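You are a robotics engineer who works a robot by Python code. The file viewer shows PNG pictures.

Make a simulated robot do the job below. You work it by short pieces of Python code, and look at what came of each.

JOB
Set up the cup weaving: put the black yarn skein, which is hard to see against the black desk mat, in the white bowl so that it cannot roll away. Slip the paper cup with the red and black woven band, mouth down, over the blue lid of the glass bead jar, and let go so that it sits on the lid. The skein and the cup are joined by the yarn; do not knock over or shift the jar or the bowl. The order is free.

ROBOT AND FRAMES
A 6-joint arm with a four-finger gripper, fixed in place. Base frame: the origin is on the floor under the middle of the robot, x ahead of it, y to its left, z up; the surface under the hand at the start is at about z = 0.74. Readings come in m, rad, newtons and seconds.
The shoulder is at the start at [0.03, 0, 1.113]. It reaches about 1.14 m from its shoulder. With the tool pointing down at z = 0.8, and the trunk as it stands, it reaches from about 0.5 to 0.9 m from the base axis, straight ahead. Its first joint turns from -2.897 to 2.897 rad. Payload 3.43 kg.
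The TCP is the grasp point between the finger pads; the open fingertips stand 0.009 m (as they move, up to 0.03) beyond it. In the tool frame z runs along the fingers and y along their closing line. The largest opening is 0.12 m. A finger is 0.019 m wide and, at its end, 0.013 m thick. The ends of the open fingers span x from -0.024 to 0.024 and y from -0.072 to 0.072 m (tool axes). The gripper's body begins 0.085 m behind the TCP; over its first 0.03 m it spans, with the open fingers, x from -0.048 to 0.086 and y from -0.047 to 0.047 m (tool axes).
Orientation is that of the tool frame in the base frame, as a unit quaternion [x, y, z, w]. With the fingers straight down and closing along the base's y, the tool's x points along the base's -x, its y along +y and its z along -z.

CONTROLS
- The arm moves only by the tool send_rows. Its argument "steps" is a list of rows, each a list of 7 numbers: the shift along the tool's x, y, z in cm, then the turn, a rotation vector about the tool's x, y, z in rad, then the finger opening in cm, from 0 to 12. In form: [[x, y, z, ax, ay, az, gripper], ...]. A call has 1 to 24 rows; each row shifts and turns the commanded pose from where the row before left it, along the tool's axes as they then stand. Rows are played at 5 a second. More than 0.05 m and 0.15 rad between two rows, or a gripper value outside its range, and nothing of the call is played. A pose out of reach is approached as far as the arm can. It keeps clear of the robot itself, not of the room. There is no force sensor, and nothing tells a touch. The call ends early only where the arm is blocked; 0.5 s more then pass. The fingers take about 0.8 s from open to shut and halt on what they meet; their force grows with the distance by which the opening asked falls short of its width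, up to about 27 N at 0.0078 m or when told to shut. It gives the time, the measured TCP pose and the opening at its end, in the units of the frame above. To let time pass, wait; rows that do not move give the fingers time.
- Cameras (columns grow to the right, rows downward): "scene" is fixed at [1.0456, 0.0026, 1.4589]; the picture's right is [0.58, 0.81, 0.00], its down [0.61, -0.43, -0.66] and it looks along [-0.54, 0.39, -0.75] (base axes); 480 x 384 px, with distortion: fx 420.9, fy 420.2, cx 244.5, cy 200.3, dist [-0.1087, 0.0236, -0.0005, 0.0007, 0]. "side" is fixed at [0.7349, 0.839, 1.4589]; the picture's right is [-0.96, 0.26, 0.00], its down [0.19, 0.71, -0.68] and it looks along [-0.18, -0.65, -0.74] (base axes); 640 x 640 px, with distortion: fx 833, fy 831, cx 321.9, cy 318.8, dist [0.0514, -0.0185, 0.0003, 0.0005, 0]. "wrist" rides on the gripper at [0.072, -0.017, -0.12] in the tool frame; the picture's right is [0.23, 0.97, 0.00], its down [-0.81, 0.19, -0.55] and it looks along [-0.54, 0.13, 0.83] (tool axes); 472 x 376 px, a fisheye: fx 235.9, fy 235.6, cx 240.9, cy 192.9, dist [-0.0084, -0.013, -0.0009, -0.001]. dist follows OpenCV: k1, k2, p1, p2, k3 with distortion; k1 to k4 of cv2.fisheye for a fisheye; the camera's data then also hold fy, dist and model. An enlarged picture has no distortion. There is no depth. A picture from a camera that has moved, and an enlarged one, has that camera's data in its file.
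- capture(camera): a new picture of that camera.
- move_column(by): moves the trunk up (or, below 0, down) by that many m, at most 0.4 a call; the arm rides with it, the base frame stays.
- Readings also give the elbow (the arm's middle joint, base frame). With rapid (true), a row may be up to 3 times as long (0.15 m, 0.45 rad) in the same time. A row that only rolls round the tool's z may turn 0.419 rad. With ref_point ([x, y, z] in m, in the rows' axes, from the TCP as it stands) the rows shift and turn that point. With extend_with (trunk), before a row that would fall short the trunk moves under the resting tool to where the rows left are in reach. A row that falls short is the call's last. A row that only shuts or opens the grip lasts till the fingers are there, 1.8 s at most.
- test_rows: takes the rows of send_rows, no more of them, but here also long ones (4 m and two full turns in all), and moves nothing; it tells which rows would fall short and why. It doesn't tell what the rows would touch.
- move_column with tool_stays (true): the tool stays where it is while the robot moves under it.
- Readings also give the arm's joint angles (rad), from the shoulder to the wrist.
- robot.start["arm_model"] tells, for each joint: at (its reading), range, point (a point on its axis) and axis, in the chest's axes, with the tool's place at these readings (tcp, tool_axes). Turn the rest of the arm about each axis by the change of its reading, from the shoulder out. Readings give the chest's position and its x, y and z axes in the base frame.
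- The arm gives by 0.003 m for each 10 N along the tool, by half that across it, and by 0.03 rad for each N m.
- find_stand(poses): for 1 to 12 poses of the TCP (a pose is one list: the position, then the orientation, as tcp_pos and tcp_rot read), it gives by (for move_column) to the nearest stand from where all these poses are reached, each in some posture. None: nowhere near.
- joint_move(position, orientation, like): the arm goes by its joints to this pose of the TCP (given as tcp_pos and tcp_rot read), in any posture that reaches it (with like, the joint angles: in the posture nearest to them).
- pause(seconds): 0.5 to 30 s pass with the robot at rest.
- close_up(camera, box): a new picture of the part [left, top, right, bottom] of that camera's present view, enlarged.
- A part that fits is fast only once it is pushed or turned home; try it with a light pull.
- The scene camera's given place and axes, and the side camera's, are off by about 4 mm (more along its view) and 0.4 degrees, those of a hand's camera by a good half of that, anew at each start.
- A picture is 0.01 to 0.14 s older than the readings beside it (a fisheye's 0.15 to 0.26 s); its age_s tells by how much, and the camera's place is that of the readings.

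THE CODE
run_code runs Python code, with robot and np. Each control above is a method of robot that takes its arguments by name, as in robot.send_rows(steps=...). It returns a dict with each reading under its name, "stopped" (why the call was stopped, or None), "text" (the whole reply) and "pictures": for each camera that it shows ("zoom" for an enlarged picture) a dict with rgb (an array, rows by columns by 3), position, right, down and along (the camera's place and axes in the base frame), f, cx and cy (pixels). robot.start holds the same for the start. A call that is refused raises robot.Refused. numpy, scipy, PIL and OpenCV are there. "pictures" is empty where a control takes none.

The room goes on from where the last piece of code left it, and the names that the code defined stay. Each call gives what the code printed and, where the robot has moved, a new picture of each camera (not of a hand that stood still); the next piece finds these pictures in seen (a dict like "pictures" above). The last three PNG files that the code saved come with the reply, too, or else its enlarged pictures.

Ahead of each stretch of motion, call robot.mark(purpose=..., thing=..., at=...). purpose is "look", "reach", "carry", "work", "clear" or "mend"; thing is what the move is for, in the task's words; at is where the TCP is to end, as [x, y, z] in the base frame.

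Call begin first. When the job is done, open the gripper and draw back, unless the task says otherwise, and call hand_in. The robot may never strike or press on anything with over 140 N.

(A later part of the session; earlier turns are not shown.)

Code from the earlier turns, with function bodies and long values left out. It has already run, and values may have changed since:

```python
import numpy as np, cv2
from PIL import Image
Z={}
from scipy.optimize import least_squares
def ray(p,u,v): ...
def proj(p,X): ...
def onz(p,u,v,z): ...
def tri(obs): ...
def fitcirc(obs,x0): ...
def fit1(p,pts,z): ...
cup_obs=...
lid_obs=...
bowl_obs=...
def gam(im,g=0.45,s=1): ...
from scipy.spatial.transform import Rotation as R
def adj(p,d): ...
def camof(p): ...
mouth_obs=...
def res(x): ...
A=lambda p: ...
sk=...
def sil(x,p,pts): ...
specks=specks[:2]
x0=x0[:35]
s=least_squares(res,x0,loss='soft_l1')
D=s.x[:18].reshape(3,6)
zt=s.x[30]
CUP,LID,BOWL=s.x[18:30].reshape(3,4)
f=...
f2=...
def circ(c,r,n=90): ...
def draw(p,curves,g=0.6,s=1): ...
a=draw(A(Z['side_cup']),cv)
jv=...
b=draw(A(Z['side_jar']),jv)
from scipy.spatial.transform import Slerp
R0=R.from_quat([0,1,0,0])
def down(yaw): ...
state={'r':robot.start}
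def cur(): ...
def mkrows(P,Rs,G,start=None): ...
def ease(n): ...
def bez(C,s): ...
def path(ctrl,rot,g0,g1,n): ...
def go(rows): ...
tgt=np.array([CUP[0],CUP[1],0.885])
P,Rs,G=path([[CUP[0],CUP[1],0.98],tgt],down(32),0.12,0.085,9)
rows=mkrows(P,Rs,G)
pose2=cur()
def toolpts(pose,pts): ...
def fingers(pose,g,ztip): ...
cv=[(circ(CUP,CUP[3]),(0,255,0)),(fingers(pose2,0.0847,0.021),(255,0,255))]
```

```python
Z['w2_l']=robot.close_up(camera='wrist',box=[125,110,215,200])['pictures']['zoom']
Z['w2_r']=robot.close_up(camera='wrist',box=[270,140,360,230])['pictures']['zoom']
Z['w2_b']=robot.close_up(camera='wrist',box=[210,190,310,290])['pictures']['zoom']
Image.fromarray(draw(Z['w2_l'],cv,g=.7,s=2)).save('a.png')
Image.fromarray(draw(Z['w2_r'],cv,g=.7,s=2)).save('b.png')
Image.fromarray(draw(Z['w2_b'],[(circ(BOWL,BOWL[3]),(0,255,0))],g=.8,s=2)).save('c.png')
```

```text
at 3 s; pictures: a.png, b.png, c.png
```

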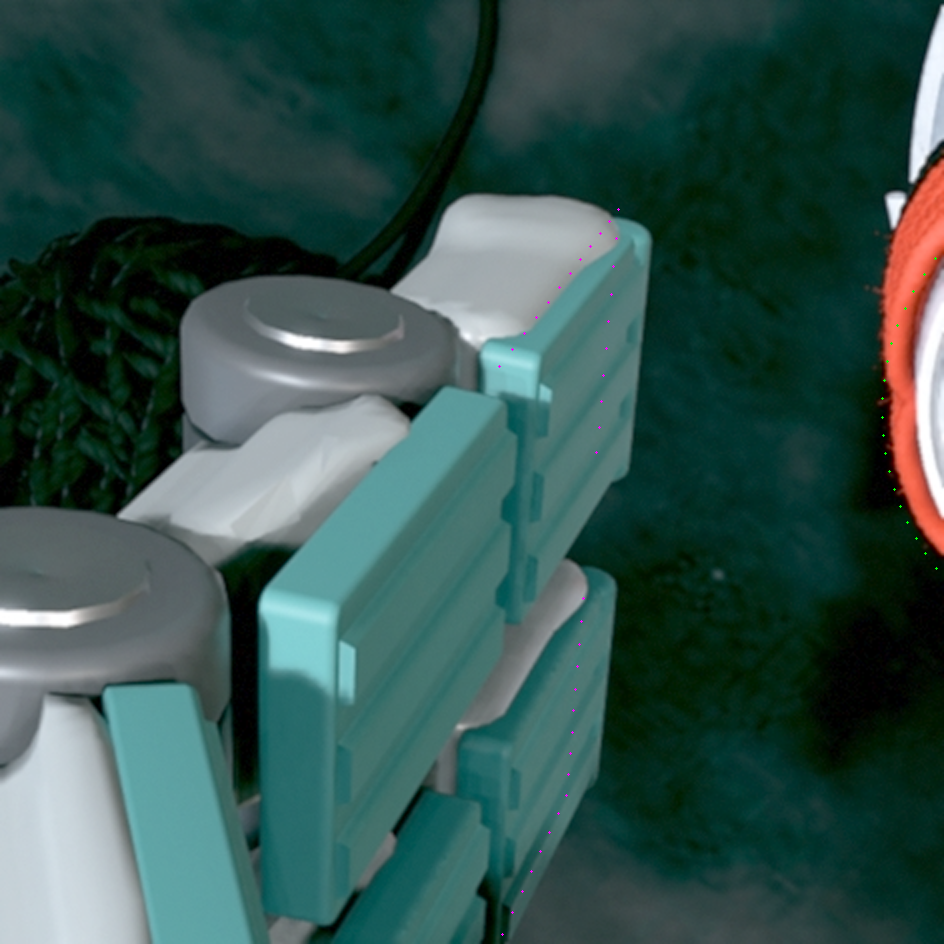

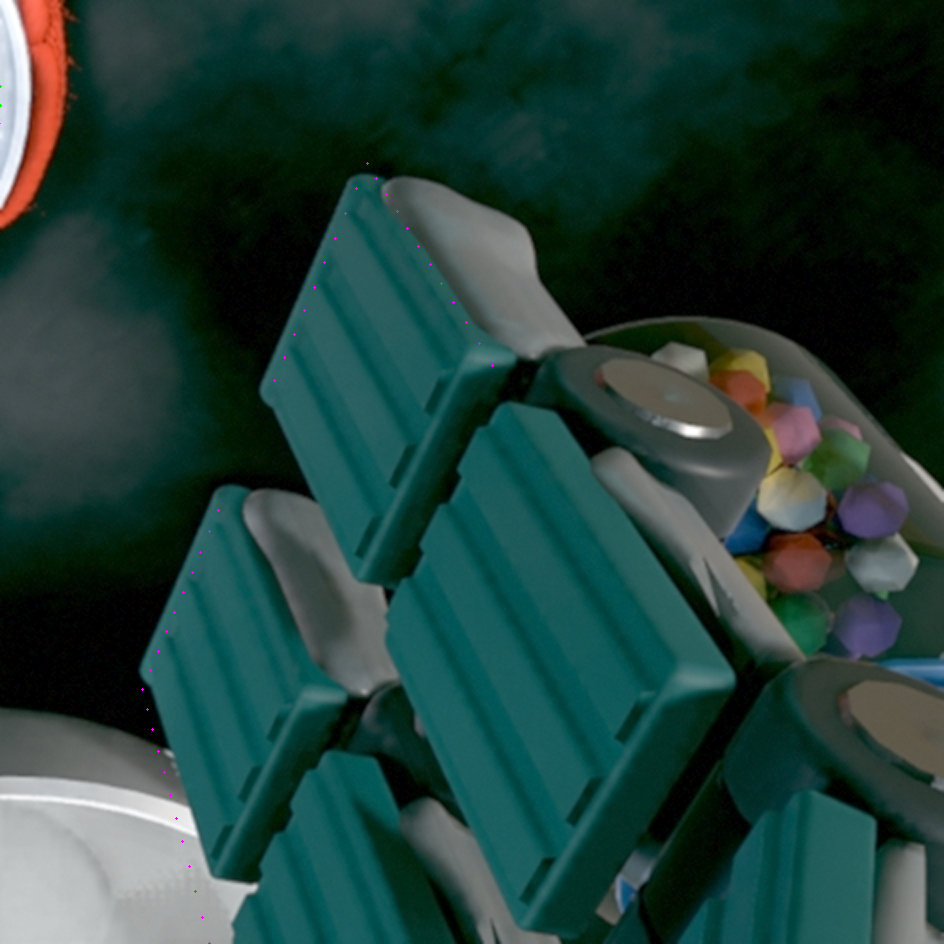

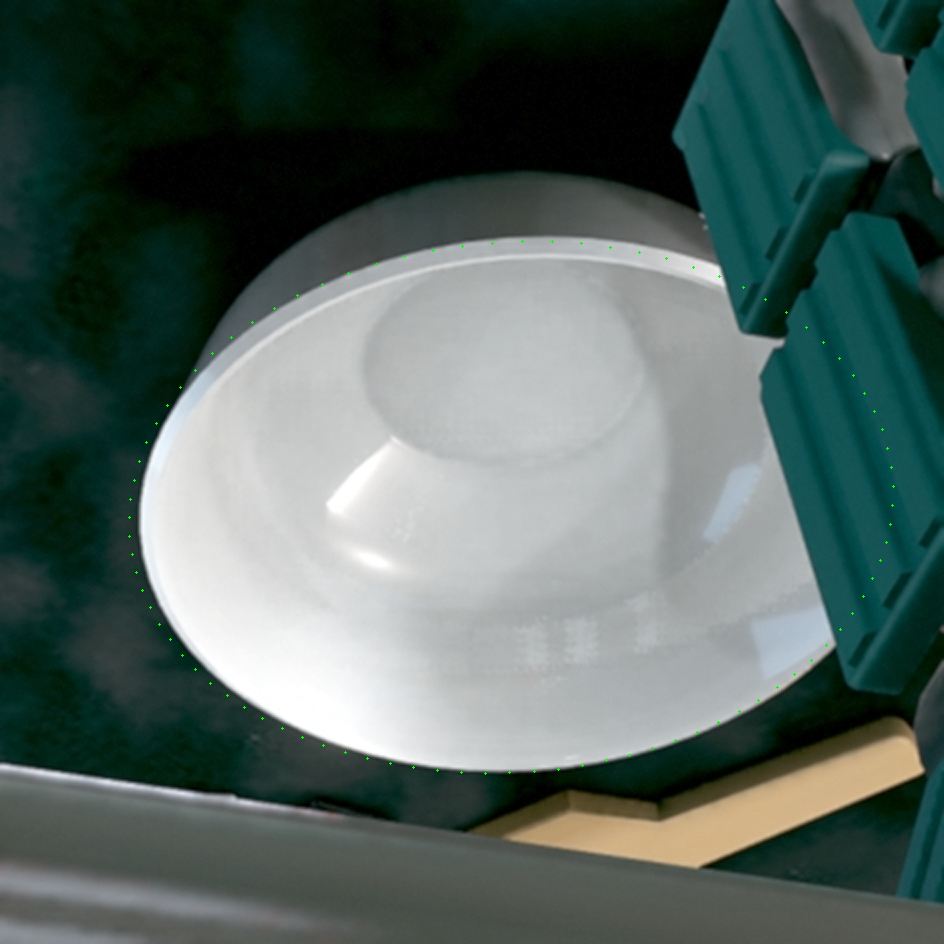

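```python
def adjw(p,d,e=np.zeros(6)):
    M=np.stack([p['right'],p['down'],p['along']],1)
    return adj(p,np.r_[M@d[:3]+e[:3],M@d[3:]+e[3:]])
cup_obs2=cup_obs+[(Z['w2_cup'],np.array([(218,625),(485,376),(737,615),(470,870),(293,440),(660,440),(660,797),(290,795)])/2)]
bowl_obs2=bowl_obs+[(Z['w2_b'],np.array([(139,520),(195,380),(340,277),(540,237),(715,263),(240,697),(490,772),(700,732),(830,650)])/2)]
circs=[cup_obs2,lid_obs,bowl_obs2]
specks=[specks[0],specks[1][:3]+[(Z['w2_l'],718/2,574/2)]]
# (sy, xc sign, edge sign)
fo=[(Z['s2'],1.5,[(-1,-1,-1,188,430),(-1,-1,1,268,372),(-1,1,-1,304,346),(-1,1,1,383,290)]),
    (Z['c2'],2,[(1,-1,-1,682,309),(1,-1,1,591,286)]),
    (Z['w2_l'],2,[(-1,1,1,652,228),(-1,1,-1,630,474),(-1,-1,1,616,575),(-1,-1,-1,599,780)]),
    (Z['w2_r'],2,[(1,1,1,351,174),(1,1,-1,259,393),(1,-1,1,217,486),(1,-1,-1,139,672)])]
w0=robot.start['pictures']['wrist']['position']
def cam(p,x):
    D=x[:18].reshape(3,6);i=camof(p)
    if i<2: return adj(p,D[i])
    return adjw(p,D[2],x[39:45] if np.allclose(p['position'],w0,atol=1e-3) else np.zeros(6))
def res2(x):
    D=x[:18].reshape(3,6);r=[]
    for i in range(3):
        sp=0.003 if i<2 else 0.0016; sr=np.radians(0.3 if i<2 else 0.17)
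        r+=list(D[i,:3]/sp)+list(D[i,3:]/sr)
    r+=list(x[39:42]/0.0007)+list(x[42:45]/0.003)
    for j,o in enumerate(circs):
        c=x[18+4*j:22+4*j]
        for p,pts in o:
            pts=np.array(pts,float);P=onz(cam(p,x),pts[:,0],pts[:,1],c[2])
            r+=list((np.linalg.norm(P[:,:2]-c[:2],axis=1)-c[3])/0.0006)
    for j,s in enumerate(specks):
        for p,u,v in s:
            r+=list((onz(cam(p,x),u,v,x[30])[0,:2]-x[31+2*j:33+2*j])/0.0008)
    r.append((x[30]-0.742)/0.006)
    zt_,hw,hg,xc=x[35:39]
    r+=[(hg-0.0423)/0.001,(xc-0.0145)/0.0007,(hw-0.009)/0.001]
    for p,sc,L in fo:
        q=cam(p,x)
        for sy,sx,se,u,v in L:
            X=toolpts(pose2,[[sx*xc+se*hw,sy*hg,zt_]])[0];d=ray(q,u/sc,v/sc)[0]
            e=(X-q['position']);e=e-d*(e@d)
            r+=[e@q['right']/0.0006,e@q['down']/0.0006]
    return np.array(r)
x1=np.r_[s.x,0.021,0.009,0.0423,0.0145,np.zeros(6)];x1[12:18]=0
s2=least_squares(res2,x1,loss='soft_l1',x_scale=0.001);X=s2.x
print(X[:18].reshape(3,6).round(4));print(X[18:30].reshape(3,4).round(4),X[30],X[35:].round(4),s2.cost)
print(np.sqrt(np.diag(np.linalg.inv(s2.jac.T@s2.jac)))[18:39].round(4))
CUP,LID,BOWL=X[18:30].reshape(3,4);zt=X[30]
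A=lambda p:cam(p,X)
f=least_squares(lambda x:np.r_[np.concatenate([sil(x,A(p),pts) for p,pts in sk]),(x[2]-x[5]-zt)*2],[.74,.25,.77,.05,.03,.028,.5,2.5])
print(f.x.round(4),np.degrees(f.x[6]),np.std(f.fun))
```

```text
[[-0.0018 -0.0018 -0.0039 -0.0072  0.0037 -0.0004]
 [ 0.0018 -0.0007 -0.0002  0.0031 -0.0043  0.0006]
 [-0.0013 -0.0003 -0.0019  0.0045  0.0031 -0.0012]]
[[0.6356 0.299  0.8229 0.0256]
 [0.6093 0.4567 0.8366 0.0268]
 [0.7301 0.4435 0.7855 0.0597]] 0.7400639827842298 [ 0.0242  0.0095  0.0421  0.0139 -0.0004  0.0003  0.0002  0.0026  0.0008
 -0.0003] 24.992056834901547
[0.0003 0.0003 0.0023 0.0002 0.0006 0.0006 0.0023 0.0002 0.0006 0.0007
 0.0025 0.0002 0.0027 0.0009 0.0009 0.0007 0.0006 0.0022 0.0002 0.0003
 0.0002]
[0.7652 0.2471 0.767  0.0573 0.0361 0.0271 0.5554 2.3339] 31.821088108043863 0.0007852915740525684
at 3 s; pictures: none, as the robot has not moved
```

```python
tgt=np.array([CUP[0],CUP[1],0.825])
P,Rs,G=path([[CUP[0],CUP[1],0.86],tgt],down(32),0.085,0.075,5)
rows=mkrows(P,Rs,G)+[[0,0,0,0,0,0,5.6]]
robot.mark(purpose='reach',thing='paper cup',at=tgt.tolist())
r=go(rows)
pose3=cur()
Z['w3']=robot.close_up(camera='wrist',box=[160,110,330,280])['pictures']['zoom']
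Z['s3']=robot.close_up(camera='side',box=[205,270,365,430])['pictures']['zoom']
Z['c3']=robot.close_up(camera='scene',box=[200,190,300,270])['pictures']['zoom']
```

```text
time: 4.8
tcp_pos: [0.6352, 0.3008, 0.8273]
tcp_rot: [-0.277, 0.961, 0.002, -0.002]
opening: 0.0584
joint angles: [-0.457, 0.908, 0.0, 2.45, 0.005, 1.569, -0.105]
elbow: [0.3225, 0.1451, 1.3694]
joints allow a turn about the tool's z of: [2.967, -2.793]
trunk travel left (down, up): [-0.1, 0.44]
chest position: [0.0044, 0.0029, 1.1121]
chest axes: [[1.0, 0.0, -0.0032], [0.0, 1.0, -0.002], [0.0032, 0.002, 1.0]]
at 5 s; pictures: scene, wrist, side, 022_zoom.png, 023_zoom.png, 024_zoom.png
```

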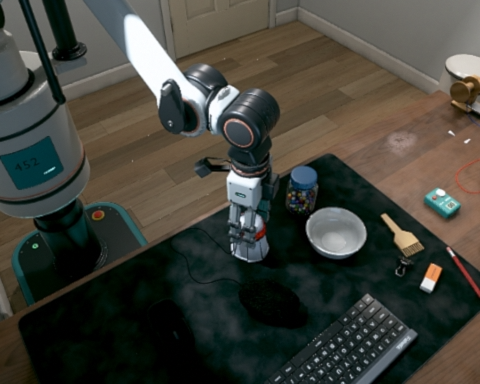

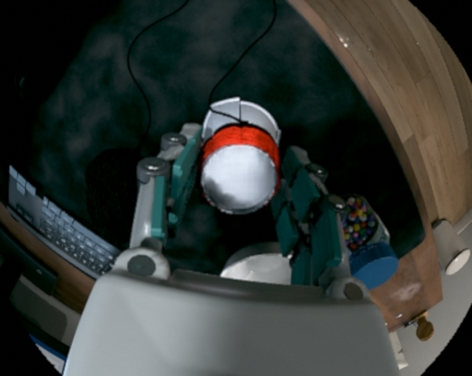

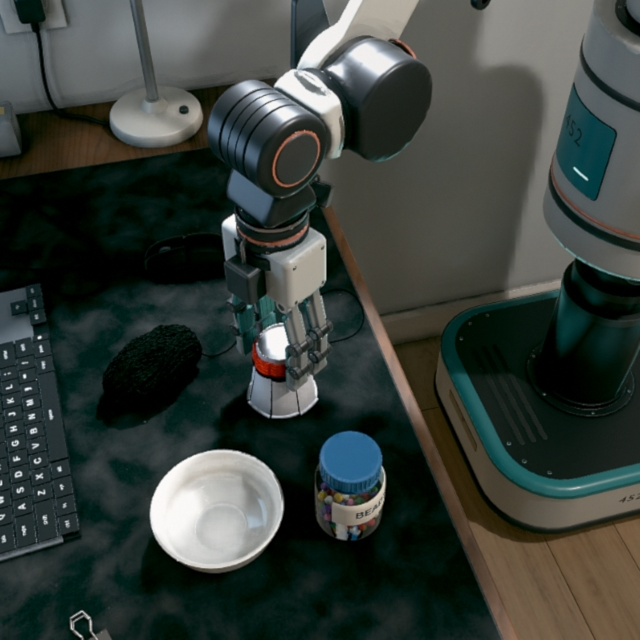

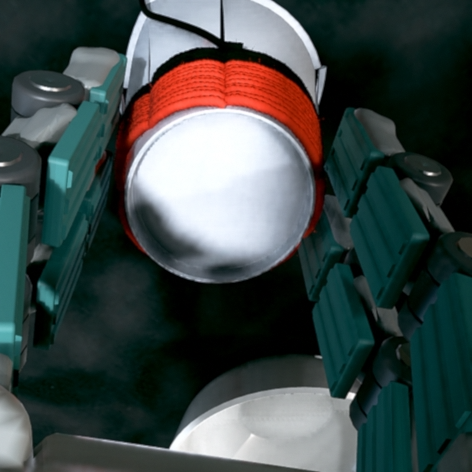

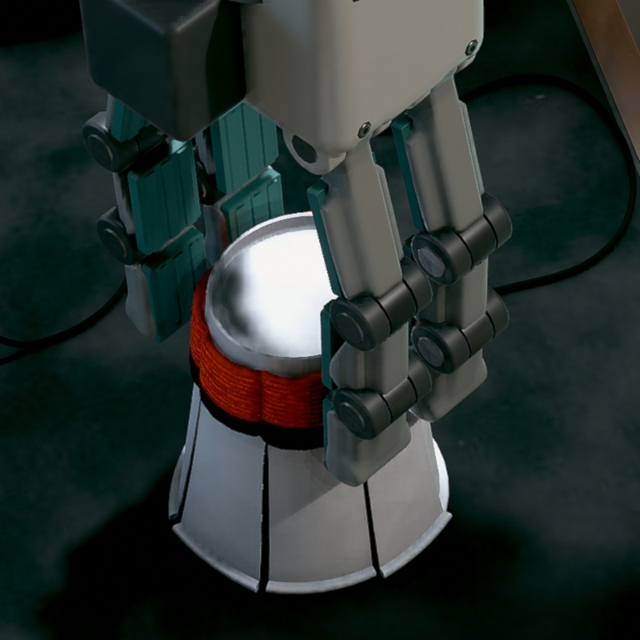

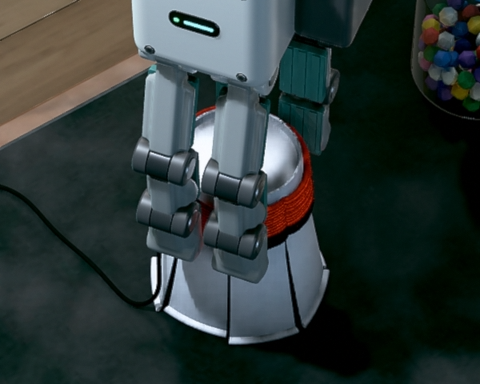

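```python
p,q=cur()
off=p[:2]-CUP[:2]
tgt=np.array([LID[0]+off[0]*0.5,LID[1]+off[1]*0.5,0.939])
P,Rs,G=path([[p[0],p[1],0.95],[p[0]-.005,p[1]+.02,0.985],[tgt[0],tgt[1]-.01,0.985],tgt],down(32),0.056,0.056,14)
for x in P: print(x.round(3),'gap xy',round(np.linalg.norm(x[:2]-LID[:2])-0.04-0.033,3),'mouth over lid',round(x[2]-0.0873-LID[2],3))
rows=mkrows(P,Rs,G)
print(robot.test_rows(steps=rows)['text'])
robot.mark(purpose='carry',thing='paper cup',at=[float(tgt[0]),float(tgt[1]),0.86])
r=go(rows)
pose4=cur()
Z['w4']=robot.close_up(camera='wrist',box=[170,60,320,230])['pictures']['zoom']
Z['s4']=robot.close_up(camera='side',box=[260,340,450,550])['pictures']['zoom']
Z['c4']=robot.close_up(camera='scene',box=[245,115,365,220])['pictures']['zoom']
```

```text
[0.635 0.301 0.831] gap xy 0.085 mouth over lid -0.093
[0.635 0.301 0.841] gap xy 0.085 mouth over lid -0.083
[0.635 0.301 0.857] gap xy 0.084 mouth over lid -0.067
[0.635 0.303 0.879] gap xy 0.083 mouth over lid -0.045
[0.634 0.307 0.904] gap xy 0.078 mouth over lid -0.02
[0.632 0.318 0.931] gap xy 0.068 mouth over lid 0.007
[0.628 0.338 0.954] gap xy 0.048 mouth over lid 0.03
[0.623 0.365 0.967] gap xy 0.02 mouth over lid 0.043
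[0.619 0.393 0.971] gap xy -0.008 mouth over lid 0.047
[0.615 0.418 0.968] gap xy -0.034 mouth over lid 0.044
[0.611 0.439 0.961] gap xy -0.055 mouth over lid 0.037
[0.61  0.451 0.951] gap xy -0.068 mouth over lid 0.027
[0.609 0.457 0.942] gap xy -0.073 mouth over lid 0.018
[0.609 0.458 0.939] gap xy -0.072 mouth over lid 0.015
every row is in reach
time: 7.9
tcp_pos: [0.6102, 0.4573, 0.9399]
tcp_rot: [-0.277, 0.961, 0.002, 0.001]
opening: 0.0581
joint angles: [-0.665, 0.836, 0.0, 2.135, 0.005, 1.564, 0.105]
elbow: [0.273, 0.1901, 1.3942]
joints allow a turn about the tool's z of: [2.793, -2.967]
trunk travel left (down, up): [-0.1, 0.44]
chest position: [0.0033, 0.0037, 1.1131]
chest axes: [[1.0, 0.0, -0.0032], [0.0, 1.0, -0.0028], [0.0032, 0.0028, 1.0]]
at 8 s; pictures: scene, wrist, side, 028_zoom.png, 029_zoom.png, 030_zoom.png
```

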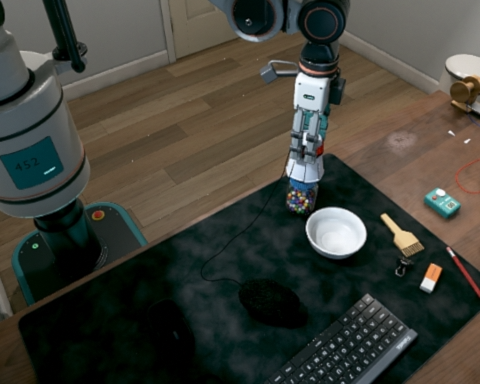

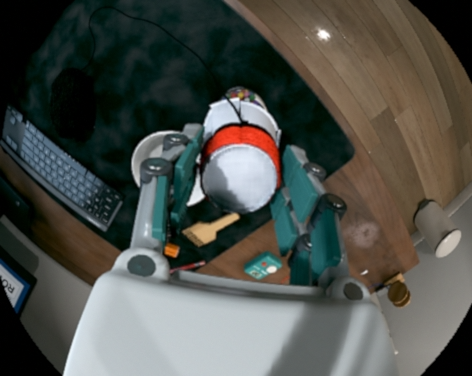

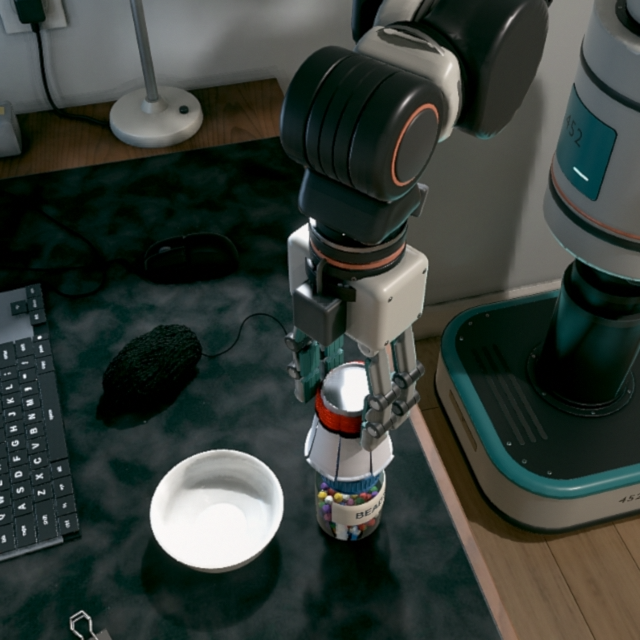

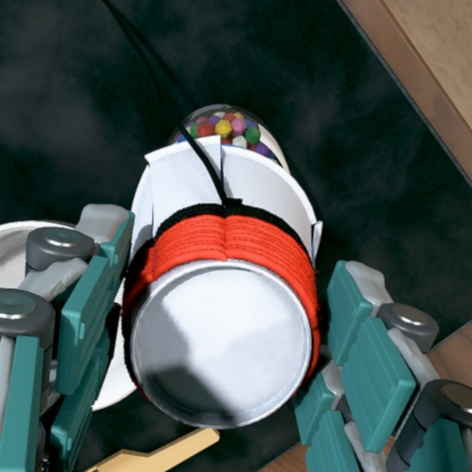

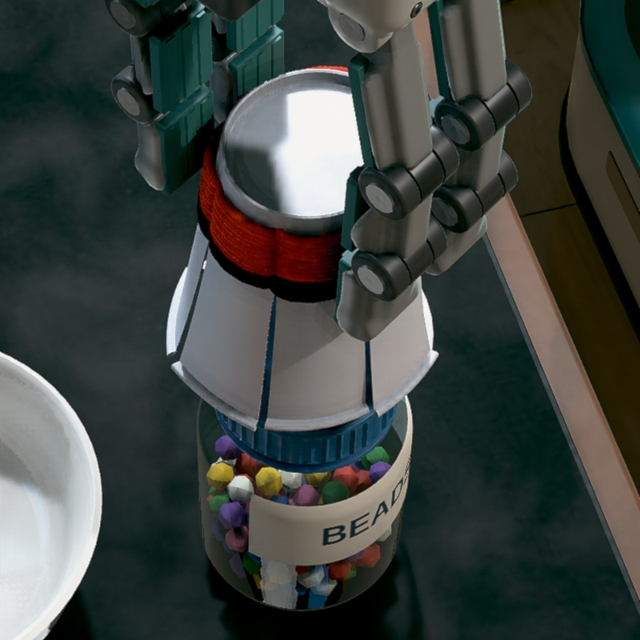

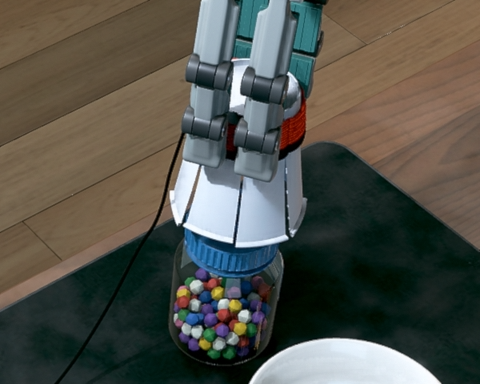

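```python
fe=[('s3','s4',[((174,530),(171,367)),((258,590),(258,430)),((382,575),(370,418)),((452,516),(438,354))]),
    ('c3','c4',[((231,343),(237,247)),((300,334),(288,238)),((160,310),(178,226))])]
def rT(T):
    r=[]
    for a,b,L in fe:
        for u,v in L:
            P=onz(A(Z[a]),*u,zt+0.002)[0]+T;r+=list(proj(A(Z[b]),P)[0]-v)
    return r
t=least_squares(rT,[-.026,.157,.11]);print('mouth centre',CUP[:2]+t.x[:2],'z',zt+t.x[2],np.round(t.fun,1),'lid',LID)
T=t.x;C4=CUP[:3]+T
Aw=lambda p:adjw(p,X[12:18])
cv=[(circ(C4,CUP[3]),(0,255,0)),(circ([*C4[:2],zt+T[2]],.037),(255,255,0)),(circ(LID,LID[3]),(255,0,255)),(circ([*LID[:2],LID[2]-.018],.0272),(255,0,255)),(circ([*LID[:2],zt+.005],.032),(255,0,0))]
Image.fromarray(draw(A(Z['s4']),cv,g=.8,s=1.5)).save('a.png')
Image.fromarray(draw(A(Z['c4']),cv,g=.8,s=2)).save('b.png')
Image.fromarray(draw(Aw(Z['w4']),cv,g=.8,s=2)).save('c.png')
```

```text
mouth centre [0.61046127 0.45582868] z 0.8530283629818569 [ 0.2  1.7 -2.4 -0.   4.2 -3.4 -0.6  0.6 -0.1 -0.   1.2  3.   1.7 -0.5] lid [0.60930675 0.45672129 0.83663223 0.02681533]
at 8 s; pictures: a.png, b.png, c.png
```

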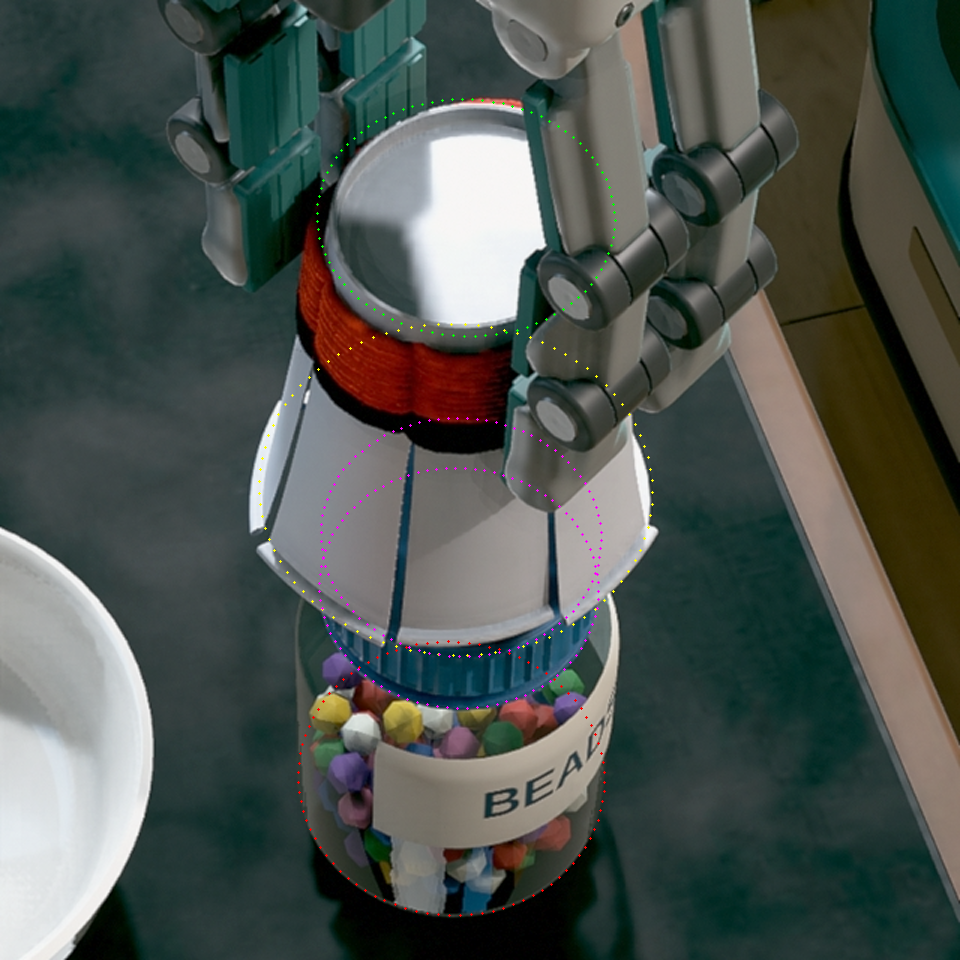

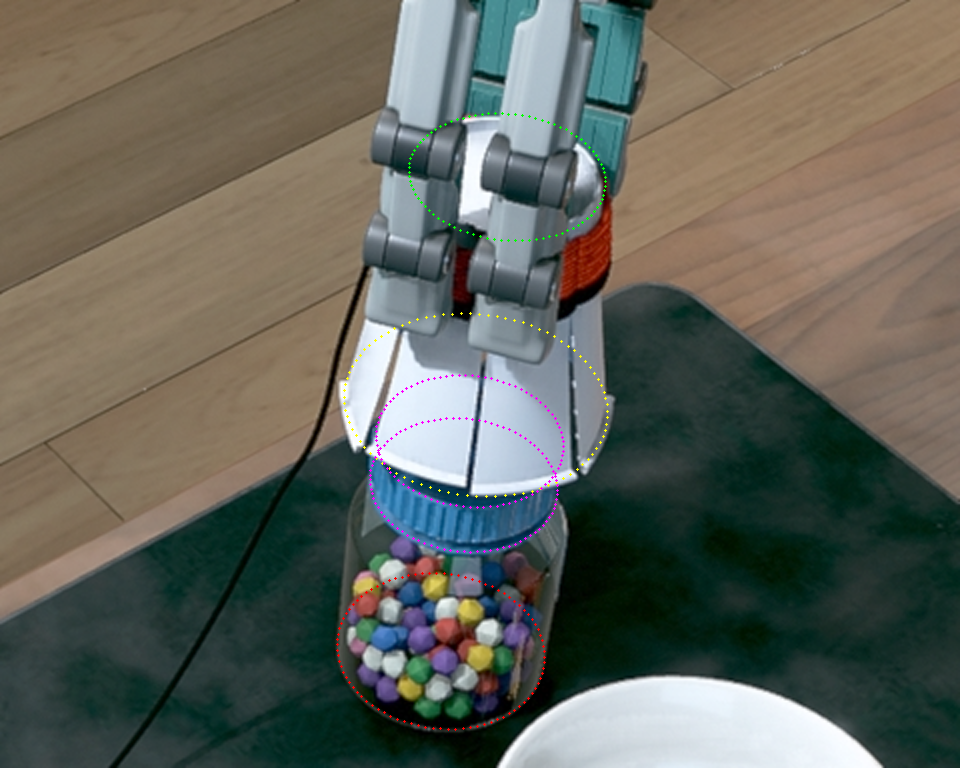

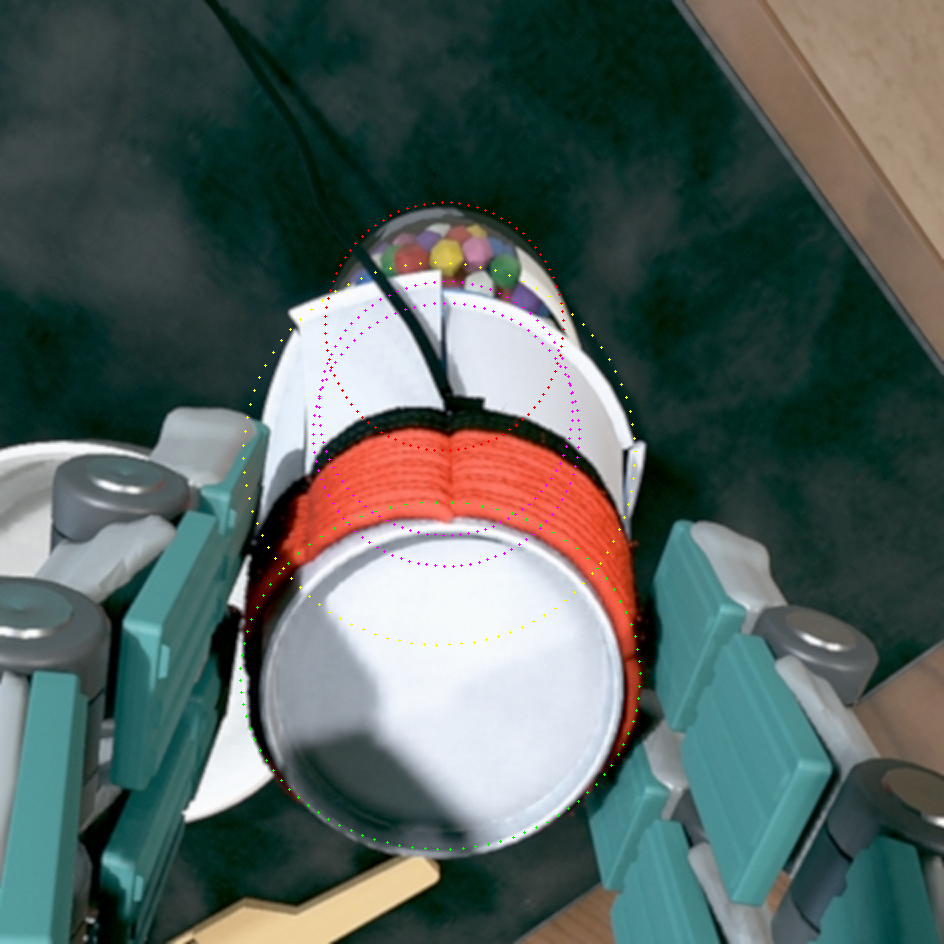

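```python
for p,pts in mouth_obs:
    pts=np.array(pts,float);P=onz(A(p),pts[:,0],pts[:,1],zt+0.001);d=P[:,:2]-CUP[:2]
    print(np.linalg.norm(d,axis=1).round(4),np.degrees(np.arctan2(d[:,1],d[:,0])).round(0))
pts=np.array([(262,153),(370,110),(474,90),(482,124),(600,155),(700,255),(748,350),(770,342),(275,178),(225,300),(189,420)])/2
P=onz(Aw(Z['w2_cup']),pts[:,0],pts[:,1],zt+0.001);d=P[:,:2]-CUP[:2]
print(np.linalg.norm(d,axis=1).round(4),np.degrees(np.arctan2(d[:,1],d[:,0])).round(0))
jv=[(circ([*LID[:2],LID[2]-h],r_),c) for h,r_,c in[(.003,.0275,(0,255,0)),(.017,.0275,(255,255,0)),(.030,.032,(255,0,255)),(.06,.032,(255,0,0))]]
Image.fromarray(draw(A(Z['side_jar']),jv,g=.5,s=1.5)).save('a.png')
Image.fromarray(draw(A(Z['sc_jar']),jv,g=.5,s=4)[100:900,350:900]).save('b.png')
print(Z['w3']['f'],Z['w4']['f'])
Image.fromarray(draw(Aw(Z['w3']),[(circ(CUP,CUP[3]),(0,255,0))],g=.8,s=2)).save('c.png')
```

```text
[0.0409 0.0389 0.0386 0.036  0.0352 0.037  0.0388] [  8.  32.  55.  78. 105. 125. 148.]
[0.0387 0.0359 0.0345 0.0381 0.0384 0.0405 0.0392] [-91. -68. -46. -41. -20.   2.  25.]
[0.034  0.0347 0.0358] [-140. -170.  156.]
[0.0409 0.0384 0.0384 0.0346 0.0348 0.0347 0.0367 0.0397 0.0378 0.035
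 0.038 ] [ -95. -115. -135. -136. -162.  169.  147.  147.  -94.  -68.  -42.]
591.1 566.6
at 8 s; pictures: a.png, b.png, c.png
```

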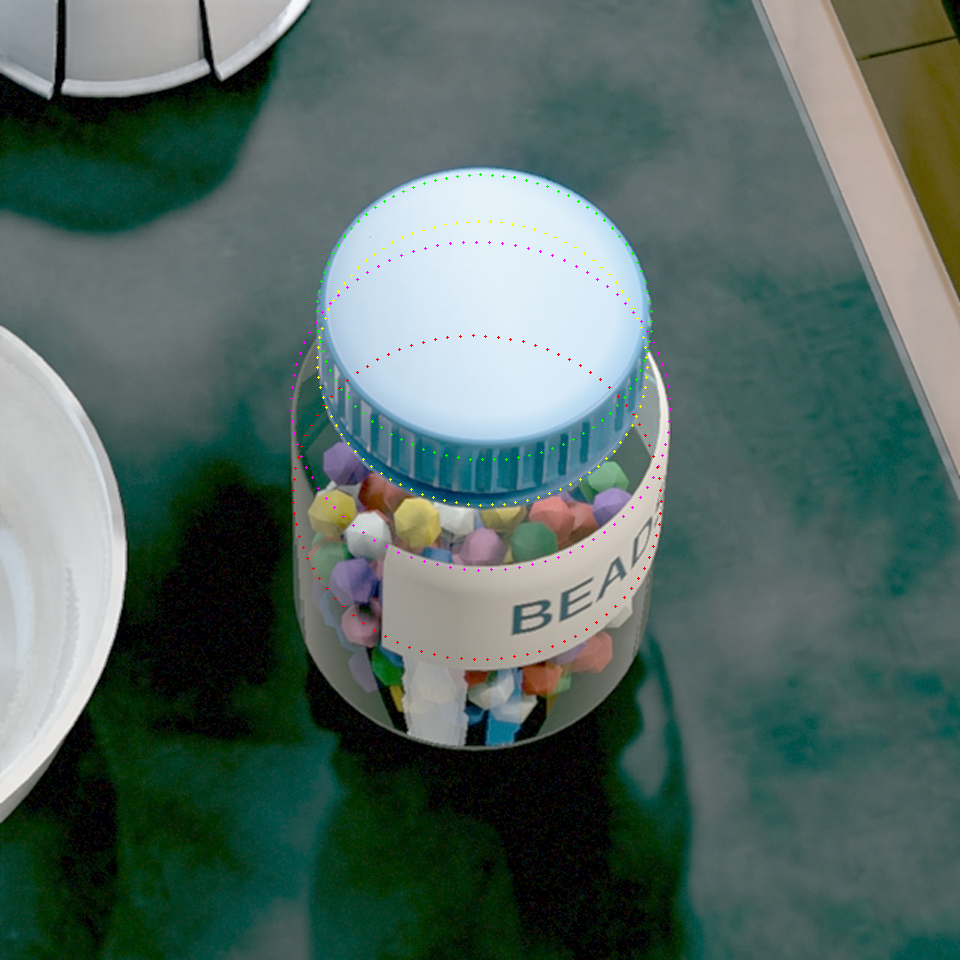

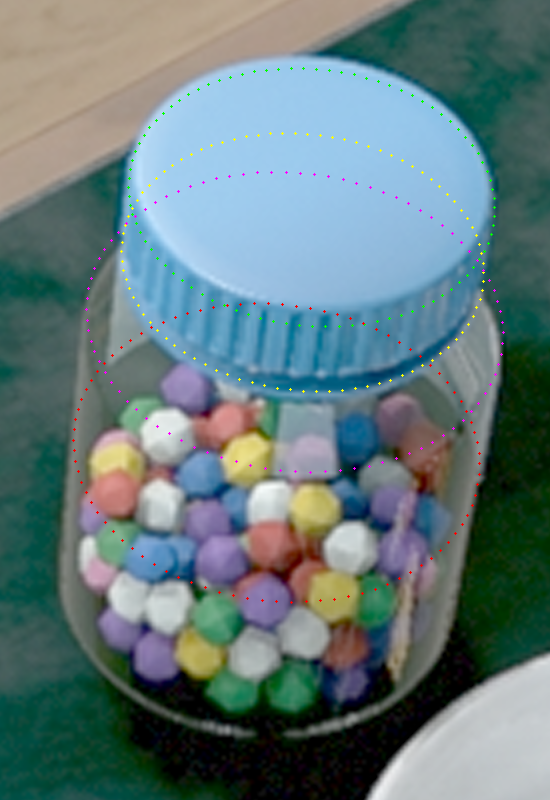

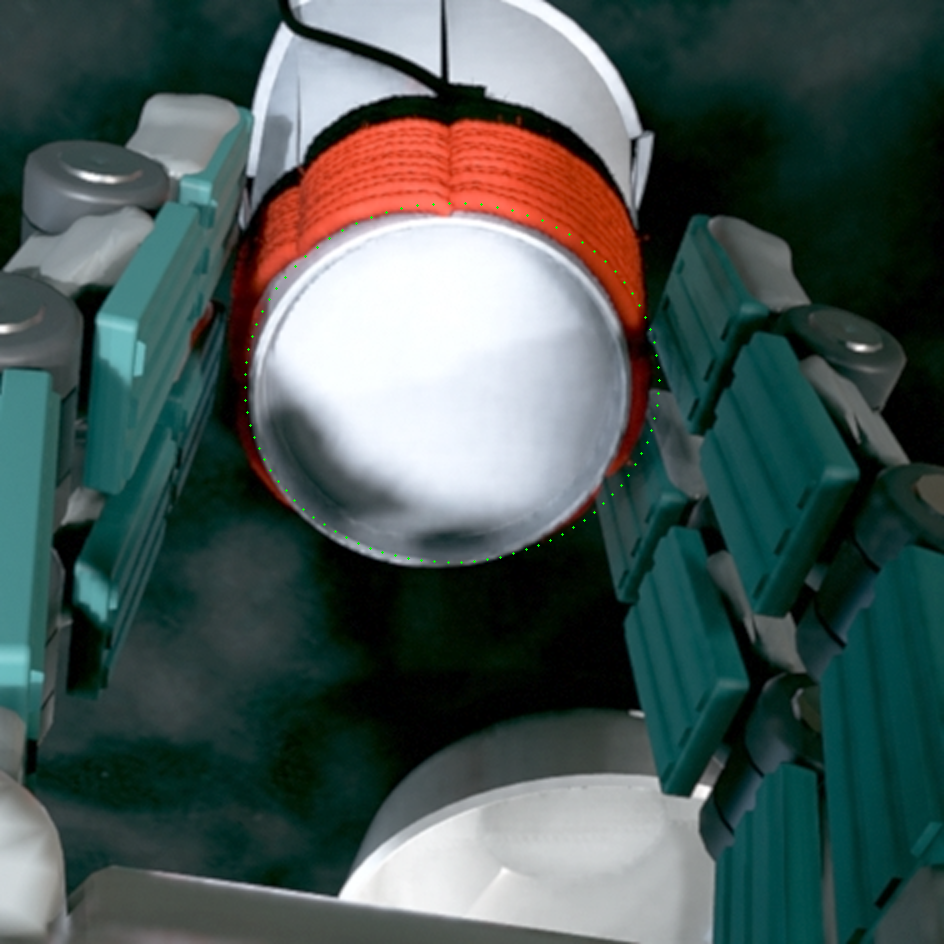

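```python
p,q=cur()
dxy=LID[:2]-C4[:2]
tgt=np.array([p[0]+dxy[0],p[1]+dxy[1],p[2]-(C4[2]-LID[2]-0.040)])
P,Rs,G=path([[tgt[0],tgt[1],p[2]-.005],[tgt[0],tgt[1],p[2]-.02],tgt],q,0.056,0.056,7)
rows=mkrows(P,Rs,G);print(tgt)
robot.mark(purpose='carry',thing='paper cup',at=tgt.tolist())
r=go(rows)
pose5=cur()
def shots(n):
    Z['w%d'%n]=robot.close_up(camera='wrist',box=[170,60,320,230])['pictures']['zoom']
    Z['s%d'%n]=robot.close_up(camera='side',box=[260,340,450,550])['pictures']['zoom']
    Z['c%d'%n]=robot.close_up(camera='scene',box=[245,115,365,220])['pictures']['zoom']
shots(5)
```

```text
[0.60904549 0.45819261 0.88063564]
time: 9.6
tcp_pos: [0.6089, 0.4586, 0.8806]
tcp_rot: [-0.277, 0.961, 0.002, 0.001]
opening: 0.0581
joint angles: [-0.668, 0.922, 0.0, 2.238, 0.005, 1.562, 0.108]
elbow: [0.2906, 0.2067, 1.3652]
joints allow a turn about the tool's z of: [2.793, -2.967]
trunk travel left (down, up): [-0.1, 0.44]
chest position: [0.0034, 0.0038, 1.1131]
chest axes: [[1.0, 0.0, -0.0033], [0.0, 1.0, -0.0029], [0.0033, 0.0029, 1.0]]
at 10 s; pictures: scene, wrist, side, 033_zoom.png, 034_zoom.png, 035_zoom.png
```

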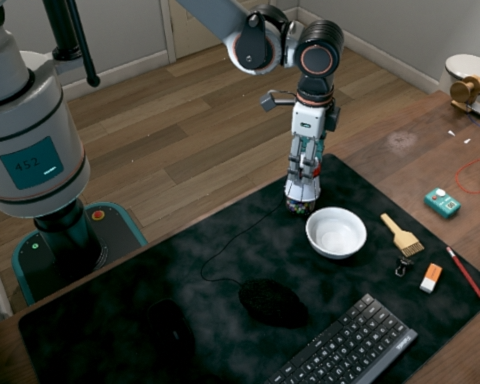

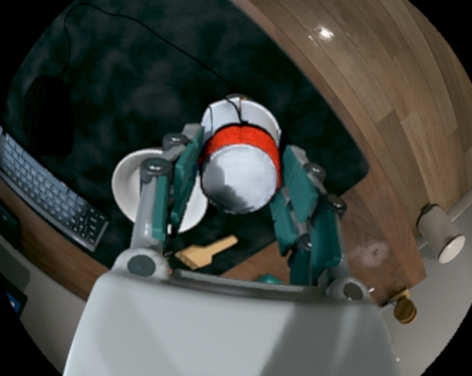

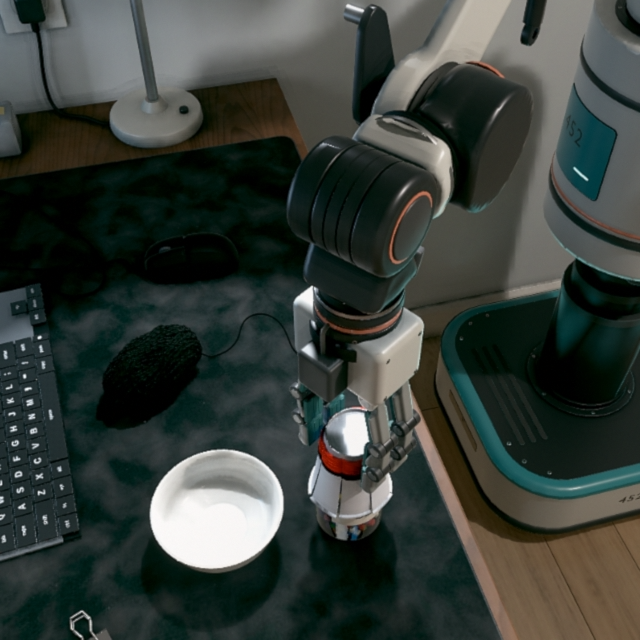

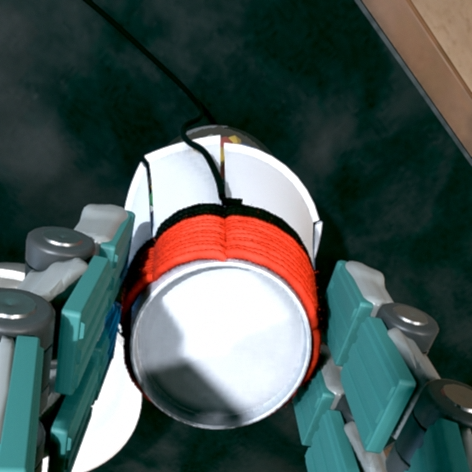

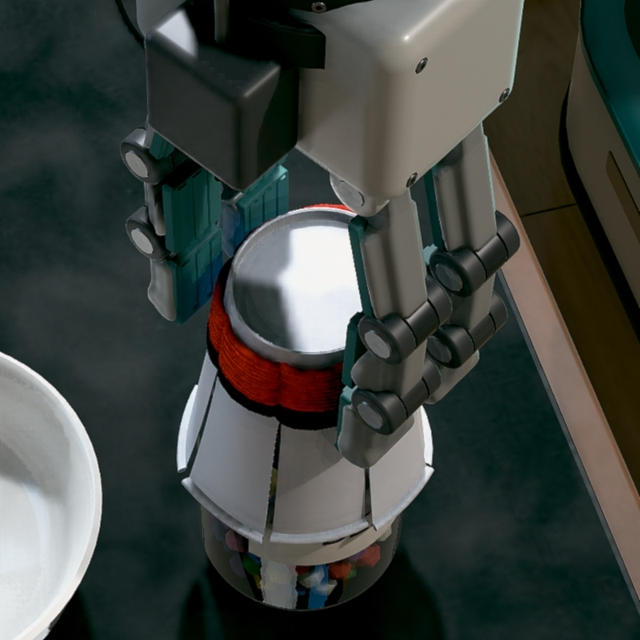

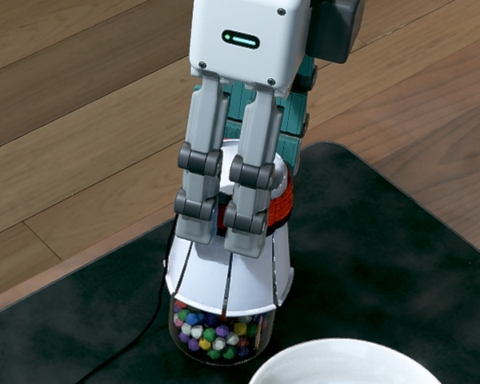

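```python
def pair(a,b,box,s=3,g=.7):
    l,t_,r_,b_=box
    return np.hstack([gam(Z[k]['rgb'][t_:b_,l:r_],g,s) for k in(a,b)])
Image.fromarray(pair('w4','w5',(100,90,350,440))).save('a.png')
Image.fromarray(pair('s4','s5',(160,330,460,630))).save('b.png')
Image.fromarray(pair('c4','c5',(140,170,320,384),s=4)).save('c.png')
def shift(a,b,box,m=12):
    l,t_,r_,b_=box
    ga=cv2.cvtColor(Z[a]['rgb'],cv2.COLOR_RGB2GRAY);gb=cv2.cvtColor(Z[b]['rgb'],cv2.COLOR_RGB2GRAY)
    Rr=cv2.matchTemplate(gb[t_-m:b_+m,l-m:r_+m],ga[t_:b_,l:r_],cv2.TM_CCOEFF_NORMED);_,mx,_,loc=cv2.minMaxLoc(Rr)
    return loc[0]-m,loc[1]-m,round(mx,2)
print('jar side',shift('s4','s5',(240,565,380,610)),'jar scene',shift('c4','c5',(178,325,250,360)),'cup in hand',shift('w4','w5',(160,195,300,290)))
```

```text
jar side (0, 0, 0.99) jar scene (0, 0, 0.93) cup in hand (0, 0, 0.99)
at 10 s; pictures: a.png, b.png, c.png
```

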